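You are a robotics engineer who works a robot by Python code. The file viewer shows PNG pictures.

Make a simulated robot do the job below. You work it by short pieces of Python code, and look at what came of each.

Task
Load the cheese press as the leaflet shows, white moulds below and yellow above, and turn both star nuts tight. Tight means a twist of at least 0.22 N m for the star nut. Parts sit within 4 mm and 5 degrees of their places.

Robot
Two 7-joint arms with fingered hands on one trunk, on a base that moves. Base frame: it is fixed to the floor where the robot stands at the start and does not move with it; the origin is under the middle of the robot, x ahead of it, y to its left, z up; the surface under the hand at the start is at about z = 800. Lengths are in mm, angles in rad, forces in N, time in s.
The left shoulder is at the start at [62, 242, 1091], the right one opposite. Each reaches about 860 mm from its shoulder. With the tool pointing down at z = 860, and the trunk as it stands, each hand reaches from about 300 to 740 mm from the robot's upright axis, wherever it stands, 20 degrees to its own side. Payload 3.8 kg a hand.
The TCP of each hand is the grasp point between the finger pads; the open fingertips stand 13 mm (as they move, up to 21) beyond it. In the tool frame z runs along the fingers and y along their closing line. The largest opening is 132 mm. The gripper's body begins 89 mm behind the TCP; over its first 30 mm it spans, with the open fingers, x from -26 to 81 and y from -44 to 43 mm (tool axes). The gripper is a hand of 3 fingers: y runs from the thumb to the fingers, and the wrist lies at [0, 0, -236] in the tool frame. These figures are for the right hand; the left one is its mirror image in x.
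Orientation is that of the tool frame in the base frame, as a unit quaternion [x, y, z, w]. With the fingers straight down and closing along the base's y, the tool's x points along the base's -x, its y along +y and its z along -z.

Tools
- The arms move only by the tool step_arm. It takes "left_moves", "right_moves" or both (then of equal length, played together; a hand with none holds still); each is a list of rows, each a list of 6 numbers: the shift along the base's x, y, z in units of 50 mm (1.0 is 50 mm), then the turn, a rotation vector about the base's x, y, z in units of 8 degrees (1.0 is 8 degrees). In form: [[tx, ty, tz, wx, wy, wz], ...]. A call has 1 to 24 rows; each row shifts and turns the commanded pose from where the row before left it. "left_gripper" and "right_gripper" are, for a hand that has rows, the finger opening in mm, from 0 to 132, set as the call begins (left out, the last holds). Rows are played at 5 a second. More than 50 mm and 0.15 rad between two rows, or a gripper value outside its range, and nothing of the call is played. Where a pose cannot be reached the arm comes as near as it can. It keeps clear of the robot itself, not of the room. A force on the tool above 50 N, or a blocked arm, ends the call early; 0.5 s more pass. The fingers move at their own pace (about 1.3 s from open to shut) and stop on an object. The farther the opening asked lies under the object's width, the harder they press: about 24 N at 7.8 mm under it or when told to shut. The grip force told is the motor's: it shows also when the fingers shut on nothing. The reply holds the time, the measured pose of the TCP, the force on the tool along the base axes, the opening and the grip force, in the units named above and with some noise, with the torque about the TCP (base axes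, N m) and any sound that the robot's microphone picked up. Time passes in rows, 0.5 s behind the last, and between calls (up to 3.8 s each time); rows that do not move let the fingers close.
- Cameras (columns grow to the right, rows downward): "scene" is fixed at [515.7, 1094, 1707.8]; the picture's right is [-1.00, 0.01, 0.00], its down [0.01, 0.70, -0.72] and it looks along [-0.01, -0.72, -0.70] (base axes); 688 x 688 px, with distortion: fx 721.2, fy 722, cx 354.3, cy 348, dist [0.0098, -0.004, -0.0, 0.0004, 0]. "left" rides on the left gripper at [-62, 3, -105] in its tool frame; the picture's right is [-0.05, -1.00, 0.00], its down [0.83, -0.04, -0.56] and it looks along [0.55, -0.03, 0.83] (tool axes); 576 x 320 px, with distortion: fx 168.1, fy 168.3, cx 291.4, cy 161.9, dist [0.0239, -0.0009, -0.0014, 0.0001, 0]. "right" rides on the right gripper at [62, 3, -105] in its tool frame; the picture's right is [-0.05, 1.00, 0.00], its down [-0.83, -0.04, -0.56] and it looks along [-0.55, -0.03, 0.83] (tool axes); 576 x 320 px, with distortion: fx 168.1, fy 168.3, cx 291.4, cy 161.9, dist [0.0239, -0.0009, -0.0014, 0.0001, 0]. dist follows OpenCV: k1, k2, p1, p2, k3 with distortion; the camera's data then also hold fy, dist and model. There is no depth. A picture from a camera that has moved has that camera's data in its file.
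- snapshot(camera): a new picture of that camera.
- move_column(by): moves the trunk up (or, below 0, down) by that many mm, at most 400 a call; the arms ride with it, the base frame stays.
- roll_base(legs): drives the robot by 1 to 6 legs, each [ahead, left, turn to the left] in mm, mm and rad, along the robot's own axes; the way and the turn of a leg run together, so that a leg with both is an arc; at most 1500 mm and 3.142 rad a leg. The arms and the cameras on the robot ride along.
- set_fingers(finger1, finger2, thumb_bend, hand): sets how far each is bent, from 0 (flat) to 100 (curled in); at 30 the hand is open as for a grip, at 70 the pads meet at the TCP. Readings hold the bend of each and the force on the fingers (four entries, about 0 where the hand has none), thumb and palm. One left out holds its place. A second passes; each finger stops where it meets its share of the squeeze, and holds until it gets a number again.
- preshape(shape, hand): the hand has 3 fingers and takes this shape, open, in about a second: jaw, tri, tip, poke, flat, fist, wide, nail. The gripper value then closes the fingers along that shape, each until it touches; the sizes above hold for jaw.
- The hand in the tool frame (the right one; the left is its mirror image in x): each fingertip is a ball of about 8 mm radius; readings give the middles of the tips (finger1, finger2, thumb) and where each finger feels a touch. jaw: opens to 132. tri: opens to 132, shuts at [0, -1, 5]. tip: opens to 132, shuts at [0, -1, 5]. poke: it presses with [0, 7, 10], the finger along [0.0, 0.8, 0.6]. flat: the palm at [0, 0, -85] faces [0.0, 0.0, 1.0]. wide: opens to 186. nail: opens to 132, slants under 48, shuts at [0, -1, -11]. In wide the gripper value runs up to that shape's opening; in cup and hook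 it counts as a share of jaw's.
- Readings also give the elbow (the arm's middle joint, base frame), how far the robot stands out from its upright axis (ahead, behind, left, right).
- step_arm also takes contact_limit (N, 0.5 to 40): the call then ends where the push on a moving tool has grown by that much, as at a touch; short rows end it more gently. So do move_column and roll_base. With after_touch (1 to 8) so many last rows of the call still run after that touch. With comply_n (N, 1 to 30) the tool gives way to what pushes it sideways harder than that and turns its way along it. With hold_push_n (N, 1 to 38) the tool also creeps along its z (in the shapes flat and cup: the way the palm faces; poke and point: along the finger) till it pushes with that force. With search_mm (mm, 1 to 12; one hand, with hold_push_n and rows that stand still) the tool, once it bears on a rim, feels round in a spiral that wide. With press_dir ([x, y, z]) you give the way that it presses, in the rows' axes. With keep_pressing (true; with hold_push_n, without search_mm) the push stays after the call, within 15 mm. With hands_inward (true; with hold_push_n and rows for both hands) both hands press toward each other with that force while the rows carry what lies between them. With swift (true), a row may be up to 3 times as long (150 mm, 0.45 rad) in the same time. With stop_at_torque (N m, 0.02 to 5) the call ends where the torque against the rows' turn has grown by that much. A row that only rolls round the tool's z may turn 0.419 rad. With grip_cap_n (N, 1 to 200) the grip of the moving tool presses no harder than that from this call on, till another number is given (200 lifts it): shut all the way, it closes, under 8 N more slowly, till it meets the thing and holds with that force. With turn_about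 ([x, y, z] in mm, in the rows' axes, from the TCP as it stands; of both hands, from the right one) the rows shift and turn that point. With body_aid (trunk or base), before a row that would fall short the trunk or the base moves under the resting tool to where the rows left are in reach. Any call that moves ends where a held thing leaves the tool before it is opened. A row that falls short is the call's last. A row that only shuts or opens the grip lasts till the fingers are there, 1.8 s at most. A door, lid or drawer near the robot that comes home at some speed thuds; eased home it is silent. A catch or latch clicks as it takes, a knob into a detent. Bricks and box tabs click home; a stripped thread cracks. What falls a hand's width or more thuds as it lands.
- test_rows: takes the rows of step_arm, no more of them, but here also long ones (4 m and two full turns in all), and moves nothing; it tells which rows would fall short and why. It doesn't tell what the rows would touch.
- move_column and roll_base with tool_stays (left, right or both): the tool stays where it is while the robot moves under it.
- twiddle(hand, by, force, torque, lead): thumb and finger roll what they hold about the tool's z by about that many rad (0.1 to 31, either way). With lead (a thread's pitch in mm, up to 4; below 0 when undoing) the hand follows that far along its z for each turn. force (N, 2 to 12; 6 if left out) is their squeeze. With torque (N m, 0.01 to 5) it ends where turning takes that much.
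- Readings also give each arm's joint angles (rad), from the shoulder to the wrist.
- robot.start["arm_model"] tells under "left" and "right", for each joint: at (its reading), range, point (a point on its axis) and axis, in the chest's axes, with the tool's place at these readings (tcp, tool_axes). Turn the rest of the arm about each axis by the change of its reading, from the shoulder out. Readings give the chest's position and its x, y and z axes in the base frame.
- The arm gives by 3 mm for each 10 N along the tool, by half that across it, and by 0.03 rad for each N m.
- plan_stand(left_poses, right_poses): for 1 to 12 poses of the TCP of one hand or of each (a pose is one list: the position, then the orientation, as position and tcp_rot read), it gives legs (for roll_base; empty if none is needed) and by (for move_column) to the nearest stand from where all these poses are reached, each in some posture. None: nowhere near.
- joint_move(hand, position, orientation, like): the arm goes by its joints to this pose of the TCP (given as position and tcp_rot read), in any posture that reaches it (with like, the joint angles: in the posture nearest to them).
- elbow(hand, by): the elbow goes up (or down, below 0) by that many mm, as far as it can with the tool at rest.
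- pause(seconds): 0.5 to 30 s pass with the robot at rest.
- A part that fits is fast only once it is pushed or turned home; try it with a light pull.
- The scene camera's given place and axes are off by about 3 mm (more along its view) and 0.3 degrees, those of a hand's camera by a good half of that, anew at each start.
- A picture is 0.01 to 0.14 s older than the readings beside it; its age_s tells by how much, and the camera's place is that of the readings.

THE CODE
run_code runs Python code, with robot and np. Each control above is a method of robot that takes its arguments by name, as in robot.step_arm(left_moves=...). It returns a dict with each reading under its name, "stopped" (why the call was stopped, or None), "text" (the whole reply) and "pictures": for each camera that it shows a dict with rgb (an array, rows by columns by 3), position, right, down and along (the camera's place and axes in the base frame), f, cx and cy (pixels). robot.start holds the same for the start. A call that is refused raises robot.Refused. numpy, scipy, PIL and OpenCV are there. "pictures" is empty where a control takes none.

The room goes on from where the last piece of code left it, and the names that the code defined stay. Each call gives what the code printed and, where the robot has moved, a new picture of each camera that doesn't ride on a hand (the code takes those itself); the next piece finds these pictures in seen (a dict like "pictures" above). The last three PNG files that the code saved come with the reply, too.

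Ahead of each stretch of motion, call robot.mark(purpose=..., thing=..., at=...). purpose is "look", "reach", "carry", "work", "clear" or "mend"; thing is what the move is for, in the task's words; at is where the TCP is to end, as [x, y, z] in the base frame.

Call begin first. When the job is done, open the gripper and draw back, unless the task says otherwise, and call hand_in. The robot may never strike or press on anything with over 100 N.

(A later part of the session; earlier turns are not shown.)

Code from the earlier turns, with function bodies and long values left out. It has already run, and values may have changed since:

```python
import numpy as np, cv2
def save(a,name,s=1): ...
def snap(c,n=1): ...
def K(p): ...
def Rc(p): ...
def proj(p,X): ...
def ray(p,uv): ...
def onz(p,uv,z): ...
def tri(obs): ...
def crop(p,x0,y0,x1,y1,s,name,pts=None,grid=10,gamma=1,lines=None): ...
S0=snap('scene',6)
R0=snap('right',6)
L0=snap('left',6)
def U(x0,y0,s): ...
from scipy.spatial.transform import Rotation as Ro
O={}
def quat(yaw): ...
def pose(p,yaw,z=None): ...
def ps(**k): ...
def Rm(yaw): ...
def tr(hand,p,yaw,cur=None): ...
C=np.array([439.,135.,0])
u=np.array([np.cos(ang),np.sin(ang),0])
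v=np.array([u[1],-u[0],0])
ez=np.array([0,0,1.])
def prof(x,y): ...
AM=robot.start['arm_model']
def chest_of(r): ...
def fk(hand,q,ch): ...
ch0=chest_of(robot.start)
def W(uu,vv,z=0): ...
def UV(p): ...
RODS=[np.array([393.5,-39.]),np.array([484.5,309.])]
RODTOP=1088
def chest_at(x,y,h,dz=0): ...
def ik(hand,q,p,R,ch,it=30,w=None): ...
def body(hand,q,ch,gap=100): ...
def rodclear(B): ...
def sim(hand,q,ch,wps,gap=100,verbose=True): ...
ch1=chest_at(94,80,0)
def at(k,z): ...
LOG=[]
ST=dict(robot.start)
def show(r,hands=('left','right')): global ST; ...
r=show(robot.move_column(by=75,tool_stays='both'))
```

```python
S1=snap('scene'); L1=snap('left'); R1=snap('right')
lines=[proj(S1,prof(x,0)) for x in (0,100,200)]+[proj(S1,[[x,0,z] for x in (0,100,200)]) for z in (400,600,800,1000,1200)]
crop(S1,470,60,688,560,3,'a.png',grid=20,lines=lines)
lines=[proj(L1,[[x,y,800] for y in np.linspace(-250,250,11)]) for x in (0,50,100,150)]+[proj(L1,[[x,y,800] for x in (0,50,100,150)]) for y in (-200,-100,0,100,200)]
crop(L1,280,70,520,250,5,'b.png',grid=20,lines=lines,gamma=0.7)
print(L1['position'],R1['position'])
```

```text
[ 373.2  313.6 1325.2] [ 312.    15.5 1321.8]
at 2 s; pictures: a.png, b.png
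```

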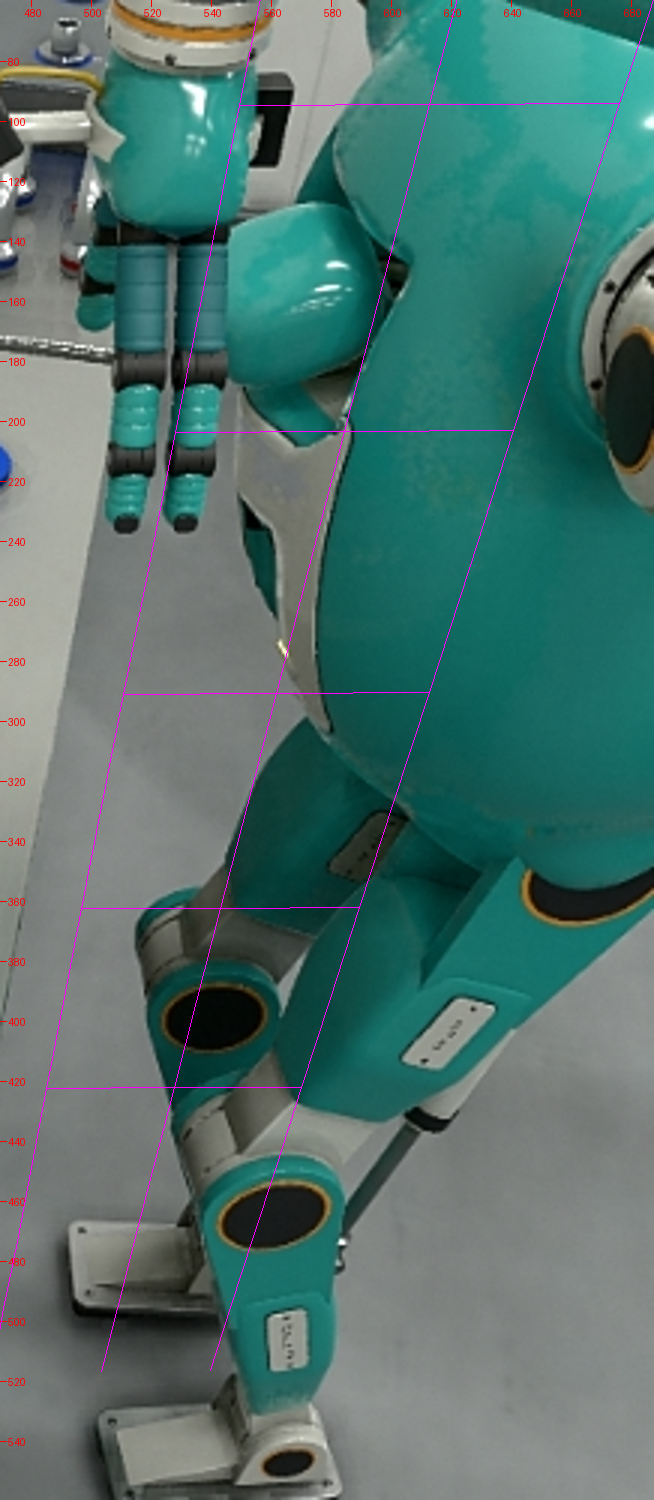

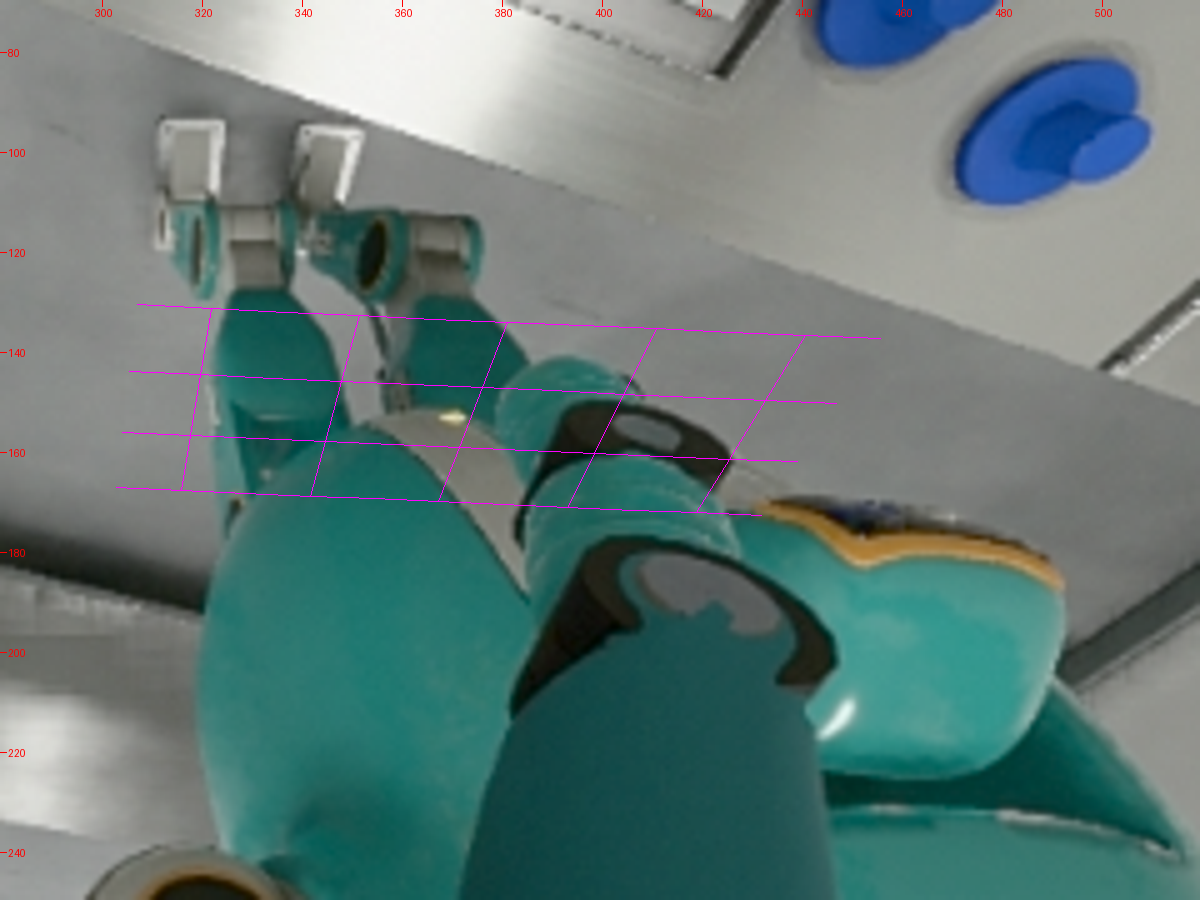

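```python
chA=ch0; chB=chest_of(ST)
for h in('left','right'):
    q=np.array(robot.start[h+'_joint angles']); p,R,_,_=fk(h,q,chA)
    for t in np.linspace(0,1,11)[1:]:
        ch=(chA[0]*(1-t)+chB[0]*t,(Ro.from_rotvec((Ro.from_matrix(chB[1])*Ro.from_matrix(chA[1]).inv()).as_rotvec()*t)*Ro.from_matrix(chA[1])).as_matrix())
        q,e=ik(h,q,p,R,ch)
    print(h,q.round(2),ST[h+'_joint angles'],fk(h,ST[h+'_joint angles'],chB)[0].round(1))
ch0=chB
def RL(yaw,lean=0,hand='right'):
    # lean>0: the wrist goes to the camera's side (about the closing line)
    sg=1 if hand=='right' else -1
    return Rm(yaw)*Ro.from_euler('y',-sg*lean,degrees=True)
print(RL(180,20).apply([0,0,-236]))
b=W(-150,-295); print(b); ch1=chest_at(b[0],b[1],0)
qR=ST['right_joint angles']; qL=ST['left_joint angles']
l=18
q=sim('right',qR,ch1,[('a',W(-250,150,1170),RL(170,8)),('hov',at('w3',940),RL(175,l)),('w3',at('w3',838),RL(175,l)),('up',at('w3',950),RL(175,l)),('via',W(-130,190,980),RL(215,l)),('via',W(60,80,980),RL(255,l)),('r3',W(109,0,950),RL(255,l)),('r3',W(109,0,865),RL(255,l)),('r3',W(109,0,960),RL(255,l)),('via',W(0,130,980),RL(220,l)),('via',W(-200,170,980),RL(180,l)),('w2',at('w2',930),RL(130,12)),('w2',at('w2',838),RL(130,12)),('w2',at('w2',960),RL(130,12)),('via',W(-280,160,980),RL(110,12)),('via',W(-120,150,980),RL(90,12)),('r1',W(-109,0,950),RL(75,12)),('r1',W(-109,0,865),RL(75,12))])
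print()
for y0,y1 in((150,130),(200,160)):
  q=sim('left',qL,ch1,[('hov',at('w1',960),y0),('w1',at('w1',838),y0),('up',at('w1',960),y0),('via',W(290,130,980),y0),('via',W(100,150,980),y1),('r2',W(0,0,950),y1),('r2',W(0,0,865),y1)]);print()
```

```text
left [ 0.11  2.34  0.52  1.87 -0.71  1.66 -0.96] [0.101, 2.347, 0.518, 1.868, -0.71, 1.656, -0.967] [ 312.3  310.9 1217.5]
right [ 2.19  0.68 -1.18  1.52  2.1  -1.82 -0.14] [2.19, 0.679, -1.187, 1.515, 2.096, -1.815, -0.147] [ 374.3   11.1 1217.9]
[-8.07167538e+01  9.88495142e-15  2.21767459e+02]
[115.71539097  64.20408511   0.        ]
a        err   0.0 clr (128, 'finger-R') q [1.96, 1.31, -1.18, 1.94, 1.94, -1.75, -0.27] elbow [ 348. -391. 1325.]
hov      err   0.0 clr (147, 'finger-R') q [1.37, 1.33, -1.33, 1.03, 1.73, -1.11, -1.49] elbow [ 341. -433. 1204.]
w3       err   0.0 clr (227, 'upper-R') q [1.22, 1.21, -1.35, 0.92, 1.74, -0.93, -1.54] elbow [ 354. -422. 1153.]
up       err   0.0 clr (229, 'upper-R') q [1.39, 1.34, -1.33, 1.03, 1.73, -1.13, -1.49] elbow [ 341. -433. 1208.]
via      err   0.0 clr (98, 'cam-R') q [1.63, 1.05, -1.33, 1.97, 1.46, -1.23, -0.87] elbow [ 414. -355. 1229.]
via      err   0.0 clr (82, 'cam-R') q [1.74, 0.52, -1.31, 1.7, 1.56, -1.23, -1.33] elbow [ 472. -194. 1215.]
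r3       err   0.0 clr (63, 'finger-L') q [1.77, 0.31, -1.37, 1.7, 1.45, -1.19, -1.1] elbow [ 470. -127. 1203.]
r3       err   0.0 clr (30, 'fore-R') q [1.65, 0.25, -1.49, 1.65, 1.31, -1.08, -1.09] elbow [ 467. -122. 1153.]
r3       err   0.0 clr (41, 'fore-R') q [1.79, 0.32, -1.35, 1.7, 1.47, -1.2, -1.1] elbow [ 470. -127. 1209.]
via      err   0.0 clr (61, 'finger-L') q [1.75, 0.67, -1.36, 1.83, 1.43, -1.27, -0.7] elbow [ 464. -239. 1229.]
via      err   0.0 clr (42, 'cam-R') q [1.66, 1.17, -1.38, 2.19, 1.37, -1.36, -0.16] elbow [ 389. -383. 1246.]
w2       err   0.0 clr (60, 'cam-R') q [1.43, 1.74, -1.46, 2.43, 1.36, -1.3, 0.37] elbow [ 232. -477. 1262.]
w2       err   0.0 clr (159, 'cam-R') q [1.25, 1.59, -1.57, 2.34, 1.07, -1.16, 0.5] elbow [ 266. -474. 1219.]
w2       err   0.0 clr (159, 'cam-R') q [1.49, 1.78, -1.42, 2.43, 1.46, -1.35, 0.33] elbow [ 222. -477. 1272.]
via      err   0.0 clr (85, 'cam-R') q [1.65, 1.23, -1.38, 2.1, 1.57, -1.59, 0.87] elbow [ 376. -396. 1249.]
via      err   0.0 clr (75, 'finger-R') q [1.76, 0.72, -1.39, 1.71, 1.65, -1.68, 1.35] elbow [ 460. -253. 1237.]
r1       err   0.0 clr (43, 'finger-R') q [1.75, 0.59, -1.4, 2.06, 1.71, -1.61, 2.08] elbow [ 469. -216. 1222.]
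r1       err   0.0 clr (12, 'fore-R') q [1.62, 0.53, -1.54, 2.01, 1.52, -1.52, 2.08] elbow [ 470. -209. 1170.]

hov      err   0.0 clr (83, 'finger-L') q [-0.44, 2.11, 0.2, 1.69, -1.08, 1.11, -2.0] elbow [ 202.  586. 1317.]
w1       err   0.0 clr (210, 'finger-L') q [-1.05, 2.33, 0.38, 1.59, -0.89, 0.67, -2.12] elbow [ 277.  560. 1295.]
up       err   0.0 clr (210, 'finger-L') q [-0.43, 2.12, 0.19, 1.69, -1.07, 1.1, -2.01] elbow [ 203.  585. 1319.]
via      err  21.5 clr (90, 'finger-L') q [-1.15, 2.57, 1.16, 1.41, -1.11, 1.2, -1.63] elbow [ 343.  499. 1299.]
via      err 155.6 clr (47, 'palm-L') q [-1.15, 2.57, 1.34, 1.82, -1.26, 1.05, -1.48] elbow [ 342.  497. 1303.]
r2       err 150.8 clr (37, 'palm-L') q [-1.15, 2.57, 1.4, 2.28, -1.4, 1.02, -1.0] elbow [ 342.  496. 1305.]
r2       err 175.4 clr (43, 'finger-L') q [-1.15, 2.57, 1.44, 2.28, -1.68, 0.97, -0.94] elbow [ 342.  496. 1306.]

hov      err   0.0 clr (76, 'finger-L') q [-0.42, 2.12, 0.18, 1.69, -1.07, 1.09, -1.14] elbow [ 204.  584. 1320.]
w1       err   0.0 clr (201, 'finger-L') q [-1.05, 2.34, 0.37, 1.59, -0.89, 0.67, -1.25] elbow [ 277.  559. 1296.]
up       err   0.0 clr (201, 'finger-L') q [-0.42, 2.13, 0.17, 1.69, -1.06, 1.09, -1.14] elbow [ 204.  583. 1321.]
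via      err  21.5 clr (121, 'palm-L') q [-1.15, 2.57, 1.16, 1.41, -1.11, 1.2, -0.75] elbow [ 343.  499. 1299.]
via      err 155.6 clr (47, 'palm-L') q [-1.15, 2.57, 1.34, 1.82, -1.26, 1.05, -0.96] elbow [ 342.  497. 1303.]
r2       err 150.8 clr (18, 'finger-L') q [-1.15, 2.57, 1.4, 2.28, -1.4, 1.02, -0.47] elbow [ 342.  496. 1305.]
r2       err 175.4 clr (43, 'finger-L') q [-1.15, 2.57, 1.44, 2.28, -1.68, 0.97, -0.41] elbow [ 342.  496. 1306.]
at 2 s; pictures: none, as the robot has not moved
```

```python
def nullstep(hand,q,p,R,ch,dz):
    # move the elbow up by dz with the tool at rest
    q=np.array(q,float); z0=fk(hand,q,ch)[2][3][2]
    for i in range(200):
        pp,RR,pts,ax=fk(hand,q,ch); rem=z0+dz-pts[3][2]
        if abs(rem)<1: break
        J=np.vstack([np.cross(ax,pp-pts).T,250*ax.T]); n=np.linalg.svd(J)[2][-1]
        g=(np.cross(ax[:3],pts[3]-pts[:3])[:,2]*n[:3]).sum()
        q,e=ik(hand,q+n*np.clip(rem/g,-.03,.03),p,R,ch)
    return q
def jpath(hand,qa,qb,ch,gap=132,n=8):
    for t in np.linspace(0,1,n+1):
        q=np.array(qa)+t*(np.array(qb)-qa); p,R,pts,_=fk(hand,q,ch); print('   ',UV(p).round(0),R[:,2].round(2),rodclear(body(hand,q,ch,gap)),pts[3].round(0))
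for y0 in (60,90,120,150):
  for seed in ([1.2,1.4,1.3,1.7,-1.5,1.3,-1.5],):
    q,e=ik('left',seed,at('w1',960),Rm(y0).as_matrix(),ch1,200); print(y0,round(e,1),q.round(2),fk('left',q,ch1)[2][3].round(0))
q0,e=ik('left',[1.3,1.6,1.3,1.7,-1.5,1.3,-1.5],at('w1',960),Rm(150).as_matrix(),ch1,200)
for dz in (0,40,80):
    q=nullstep('left',q0,at('w1',960),Rm(150).as_matrix(),ch1,dz); print(dz,q.round(2),fk('left',q,ch1)[2][3].round(0))
    jpath('left',qL,q,ch1,n=4)
    y0=150;y1=110
    sim('left',q,ch1,[('w1',at('w1',838),y0),('up',at('w1',960),y0),('via',W(290,130,980),y0),('via',W(100,150,980),y1),('r2',W(0,0,950),y1),('r2',W(0,0,865),y1)]);print()
```

```text
60 131.1 [ 0.16  1.24  0.29  1.78 -1.73  2.01 -3.  ] [ 171.  613. 1076.]
90 0.0 [ 0.28  1.31  0.21  1.74 -1.78  1.92 -2.94] [ 194.  616. 1101.]
120 0.0 [ 0.22  1.65 -0.05  1.74 -1.49  1.56 -2.39] [ 179.  626. 1199.]
150 0.0 [ 0.22  1.54  0.06  1.74 -1.59  1.68 -1.86] [ 181.  627. 1164.]
0 [ 0.22  1.56  0.03  1.74 -1.57  1.65 -1.86] [ 181.  627. 1172.]
    [ 230.  -71. 1217.] [-0. -0. -1.] (118, 'finger-L') [ 175.  526. 1407.]
    [ 310.  -64. 1181.] [ 0.05 -0.02 -1.  ] (100, 'finger-L') [ 173.  570. 1358.]
    [ 377.  -66. 1122.] [ 0.07 -0.02 -1.  ] (125, 'finger-L') [ 173.  602. 1301.]
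    [ 424.  -71. 1047.] [ 0.05 -0.01 -1.  ] (166, 'finger-L') [ 175.  621. 1238.]
    [447. -78. 960.] [-0. -0. -1.] (198, 'finger-L') [ 181.  627. 1172.]
w1       err   0.0 clr (210, 'finger-L') q [0.2, 1.38, -0.15, 1.69, -1.78, 1.48, -1.89] elbow [ 181.  620. 1107.]
up       err   0.0 clr (210, 'finger-L') q [0.22, 1.57, 0.03, 1.74, -1.57, 1.65, -1.86] elbow [ 180.  627. 1173.]
via      err   0.0 clr (90, 'finger-L') q [1.14, 0.98, -0.55, 1.47, -1.86, 1.93, -1.52] elbow [ 386.  512. 1119.]
via      err   0.0 clr (17, 'fore-L') q [1.3, 0.68, -0.72, 1.6, -1.85, 1.96, -1.76] elbow [ 441.  417. 1110.]
r2       err   0.0 clr (-5, 'fore-L') q [1.19, 0.62, -0.82, 2.19, -1.76, 2.01, -1.15] elbow [ 430.  408. 1066.]
r2       err   0.0 clr (4, 'fore-L') q [1.04, 0.62, -0.96, 2.15, -1.99, 1.87, -1.25] elbow [ 403.  422. 1024.]

40 [ 0.23  1.7  -0.11  1.74 -1.46  1.51 -1.87] [ 180.  625. 1212.]
    [ 230.  -71. 1217.] [-0. -0. -1.] (118, 'finger-L') [ 175.  526. 1407.]
    [ 306.  -61. 1178.] [ 0.05 -0.02 -1.  ] (95, 'finger-L') [ 173.  564. 1366.]
    [ 372.  -61. 1120.] [ 0.06 -0.03 -1.  ] (117, 'finger-L') [ 173.  593. 1319.]
    [ 420.  -68. 1045.] [ 0.04 -0.02 -1.  ] (161, 'finger-L') [ 175.  614. 1267.]
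    [447. -78. 960.] [-0. -0. -1.] (198, 'finger-L') [ 180.  625. 1212.]
w1       err   0.0 clr (210, 'finger-L') q [0.25, 1.48, -0.29, 1.69, -1.69, 1.37, -1.87] elbow [ 186.  624. 1136.]
up       err   0.0 clr (210, 'finger-L') q [0.23, 1.7, -0.11, 1.74, -1.45, 1.5, -1.87] elbow [ 180.  625. 1213.]
via      err   0.0 clr (90, 'finger-L') q [1.17, 1.01, -0.61, 1.48, -1.82, 1.9, -1.51] elbow [ 385.  515. 1128.]
via      err   0.0 clr (23, 'fore-L') q [1.32, 0.7, -0.76, 1.6, -1.82, 1.93, -1.76] elbow [ 442.  421. 1118.]
r2       err   0.0 clr (-3, 'fore-L') q [1.19, 0.62, -0.82, 2.19, -1.76, 2.01, -1.15] elbow [ 430.  408. 1066.]
r2       err   0.0 clr (4, 'fore-L') q [1.04, 0.62, -0.96, 2.15, -1.99, 1.87, -1.25] elbow [ 403.  422. 1024.]

80 [ 0.47  1.83 -0.47  1.76 -1.34  1.36 -1.89] [ 184.  617. 1252.]
    [ 230.  -71. 1217.] [-0. -0. -1.] (118, 'finger-L') [ 175.  526. 1407.]
    [ 308.  -61. 1178.] [ 0.05 -0.03 -1.  ] (94, 'finger-L') [ 168.  558. 1374.]
    [ 374.  -61. 1119.] [ 0.07 -0.03 -1.  ] (118, 'finger-L') [ 167.  585. 1336.]
    [ 421.  -68. 1044.] [ 0.05 -0.02 -1.  ] (161, 'finger-L') [ 172.  605. 1295.]
    [447. -78. 960.] [-0. -0. -1.] (198, 'finger-L') [ 184.  617. 1252.]
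w1       err   0.0 clr (210, 'finger-L') q [0.41, 1.61, -0.59, 1.7, -1.57, 1.22, -1.86] elbow [ 198.  624. 1178.]
up       err   0.0 clr (210, 'finger-L') q [0.47, 1.83, -0.47, 1.76, -1.34, 1.36, -1.89] elbow [ 184.  617. 1252.]
via      err   0.0 clr (90, 'finger-L') q [1.21, 1.05, -0.7, 1.48, -1.76, 1.84, -1.5] elbow [ 383.  521. 1142.]
via      err   0.0 clr (32, 'fore-L') q [1.36, 0.74, -0.83, 1.6, -1.77, 1.88, -1.74] elbow [ 442.  427. 1132.]
r2       err   0.0 clr (6, 'fore-L') q [1.24, 0.66, -0.87, 2.19, -1.73, 1.94, -1.14] elbow [ 434.  416. 1084.]
r2       err   0.0 clr (4, 'fore-L') q [1.09, 0.65, -1.01, 2.15, -1.96, 1.81, -1.23] elbow [ 410.  426. 1040.]
at 2 s; pictures: none, as the robot has not moved
```

```python
q0,e=ik('left',[1.3,1.8,-1.3,1.75,-1.3,1.2,-1.9],at('w1',960),Rm(150).as_matrix(),ch1,200)
print(q0.round(2),e,fk('left',q0,ch1)[2][3].round(0))
for dz in (0,40,80):
    q=nullstep('left',q0,at('w1',960),Rm(150).as_matrix(),ch1,dz); print(dz,q.round(2),fk('left',q,ch1)[2][3].round(0))
    jpath('left',qL,q,ch1,n=4)
    y0=150;y1=110
    sim('left',q,ch1,[('w1',at('w1',838),y0),('up',at('w1',960),y0),('via',W(290,130,980),y0),('via',W(100,150,980),y1),('r2',W(0,0,950),y1),('r2',W(0,0,865),y1)]);print()
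```

```text
[ 1.27  1.88 -1.34  1.79 -1.32  1.28 -1.91] 0.03372024070518566 [ 188.  612. 1273.]
0 [ 1.27  1.88 -1.34  1.79 -1.32  1.28 -1.91] [ 188.  612. 1273.]
    [ 230.  -71. 1217.] [-0. -0. -1.] (118, 'finger-L') [ 175.  526. 1407.]
    [ 325.  -71. 1183.] [ 0.08 -0.03 -1.  ] (111, 'finger-L') [ 150.  560. 1376.]
    [ 395.  -77. 1120.] [ 0.1  -0.05 -0.99] (142, 'finger-L') [ 144.  587. 1336.]
    [ 433.  -79. 1039.] [ 0.07 -0.05 -1.  ] (174, 'finger-L') [ 159.  605. 1299.]
    [447. -78. 960.] [-0.  0. -1.] (198, 'finger-L') [ 188.  612. 1273.]
w1       err   0.0 clr (210, 'finger-L') q [1.1, 1.73, -1.47, 1.73, -1.42, 0.99, -1.87] elbow [ 224.  614. 1233.]
up       err   0.0 clr (210, 'finger-L') q [1.27, 1.88, -1.34, 1.79, -1.32, 1.28, -1.91] elbow [ 188.  612. 1273.]
via      err   0.0 clr (90, 'finger-L') q [1.54, 1.22, -1.28, 1.49, -1.45, 1.53, -1.49] elbow [ 377.  529. 1225.]
via      err   0.0 clr (84, 'fore-L') q [1.64, 0.89, -1.28, 1.61, -1.49, 1.56, -1.72] elbow [ 440.  441. 1218.]
r2       err   0.0 clr (67, 'fore-L') q [1.62, 0.85, -1.31, 2.2, -1.55, 1.5, -1.1] elbow [ 445.  433. 1207.]
r2       err   0.0 clr (11, 'fore-L') q [1.48, 0.79, -1.44, 2.16, -1.78, 1.41, -1.1] elbow [ 445.  429. 1155.]

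40 [ 2.43  1.84 -2.59  1.76 -1.31  1.2  -1.93] [ 194.  604. 1296.]
    [ 230.  -71. 1217.] [-0. -0. -1.] (118, 'finger-L') [ 175.  526. 1407.]
    [ 351.  -83. 1186.] [ 0.13 -0.08 -0.99] (136, 'finger-L') [ 126.  568. 1365.]
    [ 412.  -84. 1102.] [ 0.15 -0.17 -0.97] (158, 'finger-L') [ 127.  600. 1311.]
    [ 424.  -70. 1012.] [ 0.08 -0.16 -0.98] (164, 'finger-L') [ 162.  611. 1283.]
    [447. -78. 960.] [ 0.  0. -1.] (198, 'finger-L') [ 194.  604. 1296.]
w1       err   0.0 clr (210, 'finger-L') q [1.98, 1.61, -2.56, 1.7, -1.2, 0.74, -1.96] elbow [ 266.  587. 1287.]
up       err   0.0 clr (210, 'finger-L') q [2.36, 1.85, -2.51, 1.77, -1.31, 1.22, -1.93] elbow [ 194.  605. 1293.]
via      err   0.0 clr (90, 'finger-L') q [2.16, 1.11, -2.29, 1.48, -0.94, 1.08, -1.67] elbow [ 381.  473. 1340.]
via      err   0.0 clr (90, 'finger-L') q [2.18, 0.83, -2.1, 1.61, -0.98, 1.05, -1.9] elbow [ 422.  386. 1349.]
r2       err   0.0 clr (105, 'cam-R') q [2.39, 0.72, -2.17, 2.2, -1.17, 0.73, -1.28] elbow [ 400.  340. 1400.]
r2       err   0.0 clr (105, 'cam-R') q [2.26, 0.54, -2.3, 2.14, -1.42, 0.54, -1.08] elbow [ 433.  295. 1354.]

80 [ 2.43  1.84 -2.59  1.76 -1.31  1.2  -1.93] [ 194.  604. 1296.]
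    [ 230.  -71. 1217.] [-0. -0. -1.] (118, 'finger-L') [ 175.  526. 1407.]
    [ 351.  -83. 1186.] [ 0.13 -0.08 -0.99] (136, 'finger-L') [ 126.  568. 1365.]
    [ 412.  -84. 1102.] [ 0.15 -0.17 -0.97] (158, 'finger-L') [ 127.  600. 1311.]
    [ 424.  -70. 1012.] [ 0.08 -0.16 -0.98] (164, 'finger-L') [ 162.  611. 1283.]
    [447. -78. 960.] [ 0.  0. -1.] (198, 'finger-L') [ 194.  604. 1296.]
w1       err   0.0 clr (210, 'finger-L') q [1.98, 1.61, -2.56, 1.7, -1.2, 0.74, -1.96] elbow [ 266.  587. 1287.]
up       err   0.0 clr (210, 'finger-L') q [2.36, 1.85, -2.51, 1.77, -1.31, 1.22, -1.93] elbow [ 194.  605. 1293.]
via      err   0.0 clr (90, 'finger-L') q [2.16, 1.11, -2.29, 1.48, -0.94, 1.08, -1.67] elbow [ 381.  473. 1340.]
via      err   0.0 clr (90, 'finger-L') q [2.18, 0.83, -2.1, 1.61, -0.98, 1.05, -1.9] elbow [ 422.  386. 1349.]
r2       err   0.0 clr (105, 'cam-R') q [2.39, 0.72, -2.17, 2.2, -1.17, 0.73, -1.28] elbow [ 400.  340. 1400.]
r2       err   0.0 clr (105, 'cam-R') q [2.26, 0.54, -2.3, 2.14, -1.42, 0.54, -1.08] elbow [ 433.  295. 1354.]
at 2 s; pictures: none, as the robot has not moved
```

```python
robot.mark(purpose='reach',thing='white moulds',at=[492,74,1218])
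r=show(robot.roll_base(legs=[[117,63,0]]))
S2=snap('scene'); L2=snap('left'); R2=snap('right')
print(L2['position'],R2['position'],r['chest axes'])
save(R2['rgb'],'r.png',2); save(L2['rgb'],'l.png',2)
```

```text
t 3.8 stopped: None | base [119.9, 63.3, -0.003] chest [106.4, 62.4, 1177.8]
  left [428.7, 373.3, 1221.6] uv [228. -70.] yaw 180.0 z [ 0.    -0.002 -1.   ] F [0.5, -0.2, -0.1] M [0.03, 0.02, -0.02] gap 132.0 grip 0.0
    q [0.105, 2.346, 0.52, 1.868, -0.71, 1.658, -0.967] elbow [174.3, 526.6, 1406.3] clr (121, 'finger-L')
  right [489.1, 72.9, 1219.5] uv [-47.5  64.1] yaw 179.9 z [-0.002  0.    -1.   ] F [-0.5, 0.2, -0.6] M [-0.02, -0.02, 0.01] gap 132.1 grip 0.0
    q [2.192, 0.681, -1.187, 1.518, 2.098, -1.815, -0.145] elbow [421.1, -205.9, 1371.7] clr (145, 'finger-R')
[ 489.1  375.8 1325.3] [ 428.8   77.9 1322.8] [[0.9875, 0.0, -0.1574], [0.0001, 1.0, 0.0003], [0.1574, -0.0003, 0.9875]]
at 4 s; pictures: scene, r.png, l.png
```

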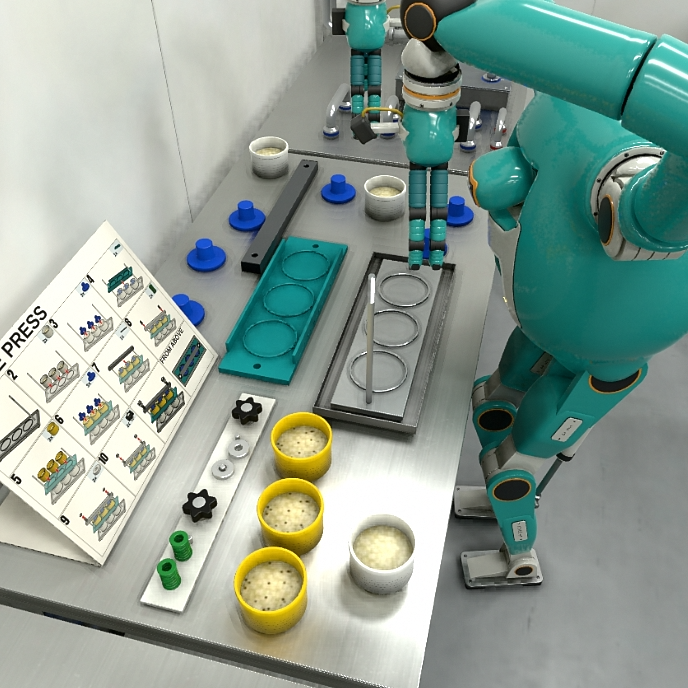

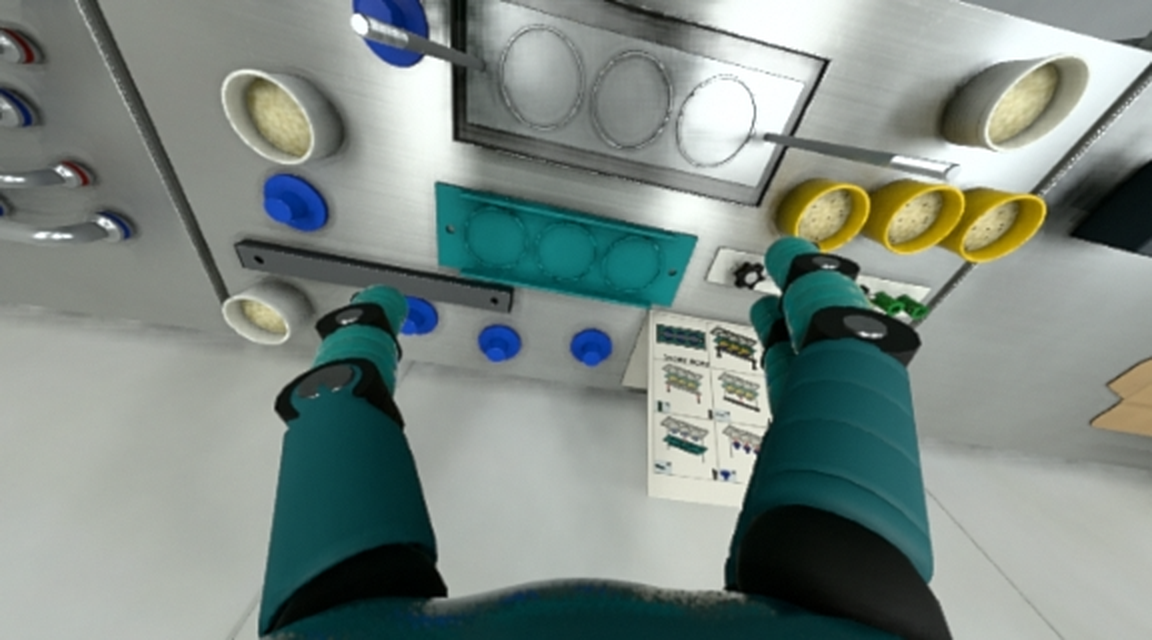

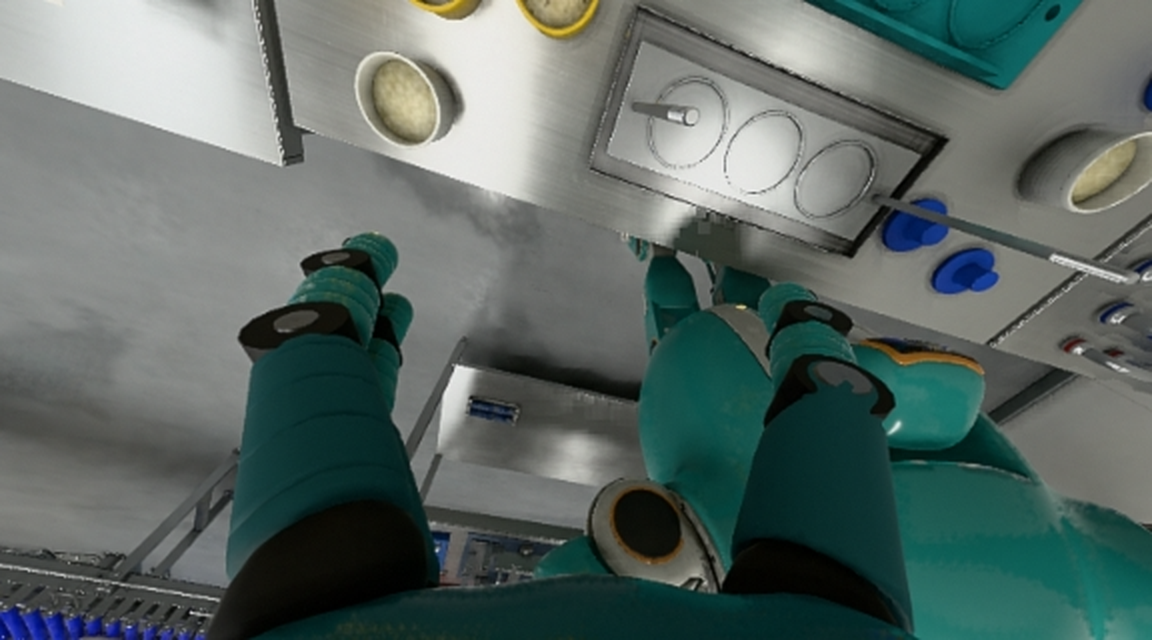

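```python
from scipy.spatial.transform import Slerp
from scipy.ndimage import gaussian_filter1d
CMD={}
def setcmd(h,p=None,R=None):
    CMD[h]=(np.array(ST[h+'_position'] if p is None else p,float), Ro.from_quat(ST[h+'_tcp_rot']) if R is None else R)
setcmd('right',[490,73.8,1218.5],Rm(180)); setcmd('left')
def poses(h,wps,vmax=42,wmax=0.135,n=None,blend=0.7,ease=True,start=None):
    p,R=CMD[h] if start is None else start; Ps=[p];Rs=[R];s=[0.]
    for pt,Rt in wps:
        if Rt is None: Rt=Rs[-1]
        if np.isscalar(Rt): Rt=Rm(Rt)
        pt=np.array(pt,float)
        s.append(s[-1]+max(np.linalg.norm(pt-Ps[-1])/vmax,(Rt*Rs[-1].inv()).magnitude()/wmax,1e-3)); Ps.append(pt);Rs.append(Rt)
    N=400; ss_=np.linspace(0,s[-1],N); Pd=np.array([np.interp(ss_,s,np.array(Ps)[:,i]) for i in range(3)]).T
    Q=Slerp(s,Ro.concatenate(Rs))(ss_).as_quat()
    for i in range(1,N):
        if Q[i]@Q[i-1]<0: Q[i]*=-1
    X=np.c_[Pd,Q]
    if len(wps)>1 and blend>0:
        Xe=np.r_[2*X[0]-X[:0:-1],X,2*X[-1]-X[-2::-1]]
        X=gaussian_filter1d(Xe,blend/s[-1]*N,axis=0,mode='nearest')[N-1:2*N-1]
    X[-1]=np.r_[Pd[-1],Q[-1]]
    if n is None: n=int(np.ceil(s[-1]+(1.3 if ease else 0)))
    w=np.ones(n)
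    if ease and n>=3:
        w[0]=.6; w[-1]=.4
        if n>=5: w[-2]=.8
    t=np.cumsum(w)/w.sum()*(N-1)
    Y=np.array([np.interp(t,np.arange(N),X[:,i]) for i in range(7)]).T
    return [(y[:3],Ro.from_quat(y[3:])) for y in Y]
def torows(h,ps_):
    p,R=CMD[h]; rows=[]
    for pt,Rt in ps_:
        rows.append([float(x) for x in np.r_[(pt-p)/50,np.degrees((Rt*R.inv()).as_rotvec())/8]]); p,R=pt,Rt
    return rows
def check(h,ps_,gap=110,q=None):
    q=np.array(ST[h+'_joint angles']) if q is None else q; ch=chest_of(ST); worst=(1e9,''); em=0; mg=9; rg=np.array(AM[h]['range'])
    for pt,Rt in ps_:
        q,e=ik(h,q,pt,Rt.as_matrix(),ch); em=max(em,e); worst=min(worst,rodclear(body(h,q,ch,gap))); mg=min(mg,(q-rg[:,0]).min(),(rg[:,1]-q).min())
    print(f'  check {h}: rows {len(ps_)} err {em:.1f} clr {worst} margin {mg:.2f} q {q.round(2).tolist()} elbow {fk(h,q,ch)[2][3].round(0)}')
    return em,worst[0],q
RES={'left':[],'right':[]}
def play(plan,grip=None,minclr=8,dry=False,gap=110,**kw):
    n=max(len(x) for x in plan.values())
    for h in plan:
        plan[h]=list(plan[h])+[plan[h][-1]]*(n-len(plan[h]))
        em,cl,_=check(h,plan[h],gap)
        if not dry and (em>2 or cl<minclr): raise RuntimeError('plan not safe')
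    if dry: return
    for i in range(0,n,24):
        a={h+'_moves':torows(h,plan[h][i:i+24]) for h in plan}
        for h,g in (grip or {}).items(): a[h+'_gripper']=g
        r=robot.step_arm(**a,**kw)
        for h in plan: CMD[h]=plan[h][i:i+24][-1]
        if r['stopped'] or i+24>=n: break
    show(r,tuple(plan))
    for h in plan:
        if r['stopped']: setcmd(h)
        else:
            d=np.array(r[h+'_position'])-CMD[h][0]; dr=(Ro.from_quat(r[h+'_tcp_rot'])*CMD[h][1].inv()).as_rotvec(); RES[h].append(np.r_[d,dr]); print('    off cmd',d.round(1),np.degrees(dr).round(2))
    return r
def go(h,wps,g=None,vmax=42,wmax=0.135,blend=0.7,ease=True,n=None,hold=0,**kw):
    ps_=poses(h,wps,vmax,wmax,n,blend,ease); ps_+= [ps_[-1]]*hold
    return play({h:ps_},None if g is None else {h:g},**kw)
PIC={}
def keep(name,cam):
    p=snap(cam); p['cam']=cam; p['st']=dict(LOG[-1]); PIC[name]=p; return p
for nm,p,c in [('S0',S0,'scene'),('R0',R0,'right'),('L0',L0,'left'),('R1',R1,'right'),('L1',L1,'left'),('R2',R2,'right'),('L2',L2,'left'),('S2',S2,'scene')]:
    p['cam']=c; PIC[nm]=p
ch=chest_of(ST)
ph=at('w1',960); ph[0]-=2
q0,e=ik('left',[1.65,1.88,-1.75,1.79,-1.3,1.25,-1.9],ph,Rm(150).as_matrix(),ch,200); print(q0.round(2),e)
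jpath('left',ST['left_joint angles'],q0,ch,n=5)
sim('left',q0,ch,[('w1',at('w1',838),150),('up',at('w1',960),150),('via',W(290,130,980),150),('via',W(100,150,980),110),('r2',W(0,0,950),110),('r2',W(0,0,865),110)])
robot.mark(purpose='reach',thing='white mould',at=[*ph[:2],838])
r=show(robot.joint_move(hand='left',position=ph.tolist(),orientation=quat(150).tolist(),like=q0.tolist()),('left',)); setcmd('left',ph,Rm(150))
save(keep('L3','left')['rgb'],'l.png',2)
```

```text
[ 1.65  1.89 -1.75  1.79 -1.32  1.26 -1.92] 0.00011475150704718123
    [ 227.  -71. 1220.] [ 0. -0. -1.] (121, 'finger-L') [ 174.  525. 1408.]
    [ 313.  -73. 1197.] [ 0.09 -0.03 -1.  ] (116, 'finger-L') [ 145.  553. 1383.]
    [ 379.  -81. 1150.] [ 0.12 -0.06 -0.99] (137, 'finger-L') [ 133.  578. 1349.]
    [ 419.  -83. 1086.] [ 0.11 -0.08 -0.99] (162, 'finger-L') [ 140.  597. 1316.]
    [ 437.  -81. 1018.] [ 0.06 -0.07 -1.  ] (180, 'finger-L') [ 160.  607. 1290.]
    [446. -80. 960.] [-0. -0. -1.] (198, 'finger-L') [ 188.  608. 1280.]
w1       err   0.0 clr (210, 'finger-L') q [1.45, 1.72, -1.89, 1.72, -1.37, 0.91, -1.9] elbow [ 236.  606. 1251.]
up       err   0.0 clr (210, 'finger-L') q [1.66, 1.88, -1.76, 1.78, -1.32, 1.26, -1.92] elbow [ 190.  608. 1279.]
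via      err   0.0 clr (90, 'finger-L') q [1.78, 1.23, -1.67, 1.49, -1.28, 1.36, -1.53] elbow [ 376.  516. 1271.]
via      err   0.0 clr (90, 'finger-L') q [1.85, 0.92, -1.6, 1.61, -1.32, 1.36, -1.76] elbow [ 435.  430. 1272.]
r2       err   0.0 clr (101, 'fore-L') q [1.9, 0.89, -1.62, 2.21, -1.46, 1.23, -1.12] elbow [ 437.  418. 1284.]
r2       err   0.0 clr (45, 'fore-L') q [1.75, 0.79, -1.74, 2.16, -1.68, 1.13, -1.06] elbow [ 453.  404. 1231.]
t 7.9 stopped: None | base [120.1, 63.4, -0.003] chest [107.4, 64.6, 1177.0]
  left [473.6, 587.3, 960.2] uv [446.4 -80.5] yaw 150.0 z [-0.001 -0.004 -1.   ] F [0.2, 0.3, -0.2] M [0.04, -0.02, 0.01] gap 132.0 grip 0.0
    q [1.497, 1.894, -1.585, 1.798, -1.318, 1.272, -1.918] elbow [188.9, 608.6, 1277.4] clr (200, 'finger-L')
at 8 s; pictures: scene, l.png
```

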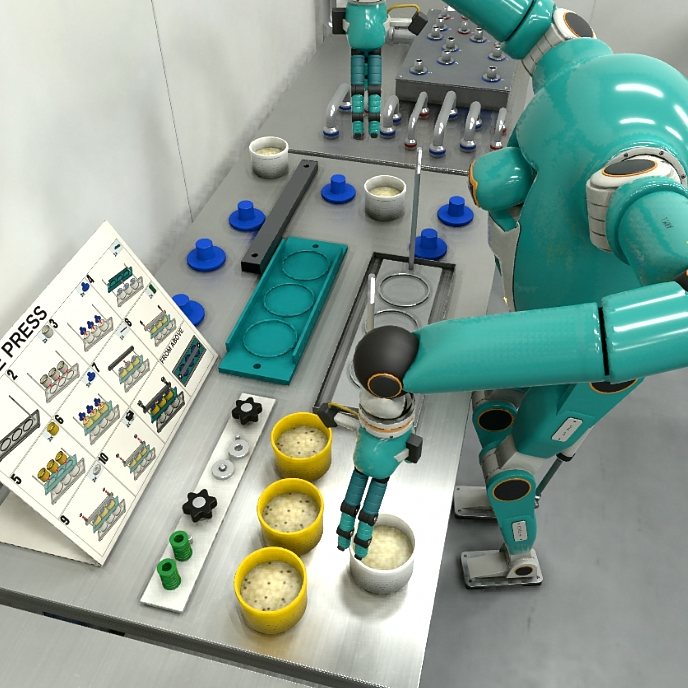

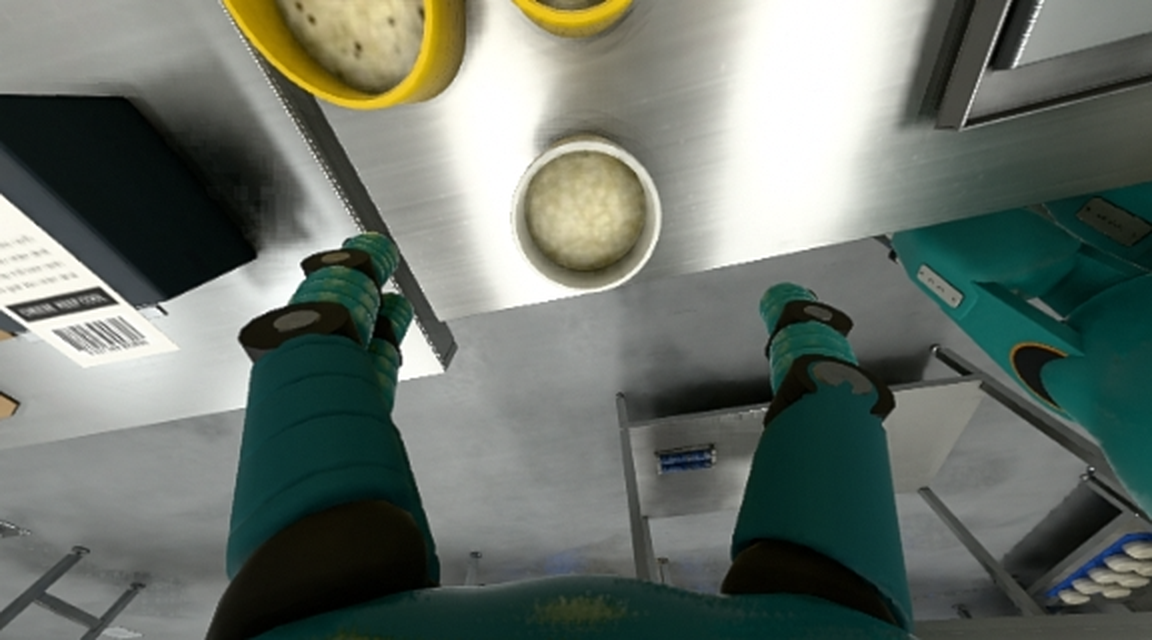

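```python
from scipy.optimize import least_squares
from scipy.ndimage import map_coordinates, gaussian_filter
CAL={'scene':np.zeros(6),'left':np.zeros(6),'right':np.zeros(6)}
def corr(p,c=None,e=None):
    # camera with its mount correction (camera frame: shift mm, turn mrad) and a per picture one
    c=CAL[p['cam']] if c is None else c
    if e is not None: c=c+e
    R=Rc(p); q=dict(p); q['position']=np.array(p['position'])+R.T@c[:3]; R2=Ro.from_rotvec(c[3:]/1000).as_matrix().T@R
    q['right'],q['down'],q['along']=R2; q['R']=R2; return q
def fproj(p,X):
    R=p['R'] if 'R' in p else Rc(p)
    c=(np.atleast_2d(X)-p['position'])@R.T; x=c[:,0]/c[:,2]; y=c[:,1]/c[:,2]; r2=x*x+y*y; k1,k2,p1,p2,k3=p['dist']
    f=1+k1*r2+k2*r2*r2+k3*r2**3
    return np.c_[p['f']*(x*f+2*p1*x*y+p2*(r2+2*x*x))+p['cx'],p['fy']*(y*f+p1*(r2+2*y*y)+2*p2*x*y)+p['cy']]
def circ(c,r,n=48,R=None):
    t=np.linspace(0,2*np.pi,n,endpoint=False); d=np.c_[r*np.cos(t),r*np.sin(t),0*t]
    return np.array(c,float)+(d if R is None else d@R.T)
def sdpoly(pts,poly):
    a=poly; b=np.roll(poly,-1,0); d=b-a; L=np.maximum((d*d).sum(1),1e-12)
    w=pts[:,None]-a[None]; t=np.clip((w*d).sum(2)/L,0,1); dist=np.linalg.norm(w-t[...,None]*d,axis=2).min(1)
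    cr=d[None,:,0]*w[...,1]-d[None,:,1]*w[...,0]; ins=(cr>=0).all(1)|(cr<=0).all(1)
    return np.where(ins,-dist,dist)
def hull(p,X):
    uv=fproj(p,X); i=cv2.convexHull(uv.astype(np.float32),returnPoints=False).ravel(); return uv[i]
def folhulls(p,xy,z,g,R=None):
    o=np.r_[xy,z]; e=ez if R is None else R[:,2]
    return [hull(p,np.r_[circ(o,g[0],36,R),circ(o+e*g[1],g[0],36,R)]),hull(p,np.r_[circ(o+e*g[1],g[2],24,R),circ(o+e*g[3],g[2],24,R)])]
def contour(score,level,box,up=4):
    x0,y0,x1,y1=[int(x) for x in box]; x0=max(x0,0);y0=max(y0,0); a=score[y0:y1,x0:x1]
    if a.shape[0]<4 or a.shape[1]<4: return np.zeros((0,2))
    out=[]
    for ax in (0,1):
        b=(a if ax==0 else a.T)-level; i,j=np.nonzero(b[:,:-1]*b[:,1:]<0); t=b[i,j]/(b[i,j]-b[i,j+1])
        out.append(np.c_[j+t,i] if ax==0 else np.c_[i,j+t])
    return np.vstack(out)+[x0,y0]
def bluescore(p):
    a=p['rgb'].astype(float); return a[...,2]-np.maximum(a[...,0],a[...,1])
crop(R2,100,0,360,200,5,'a.png',grid=10)
crop(R2,340,10,560,180,6,'b.png',grid=10)
crop(L2,270,0,576,160,4,'c.png',grid=20)
```

```text
at 8 s; pictures: a.png, b.png, c.png
```

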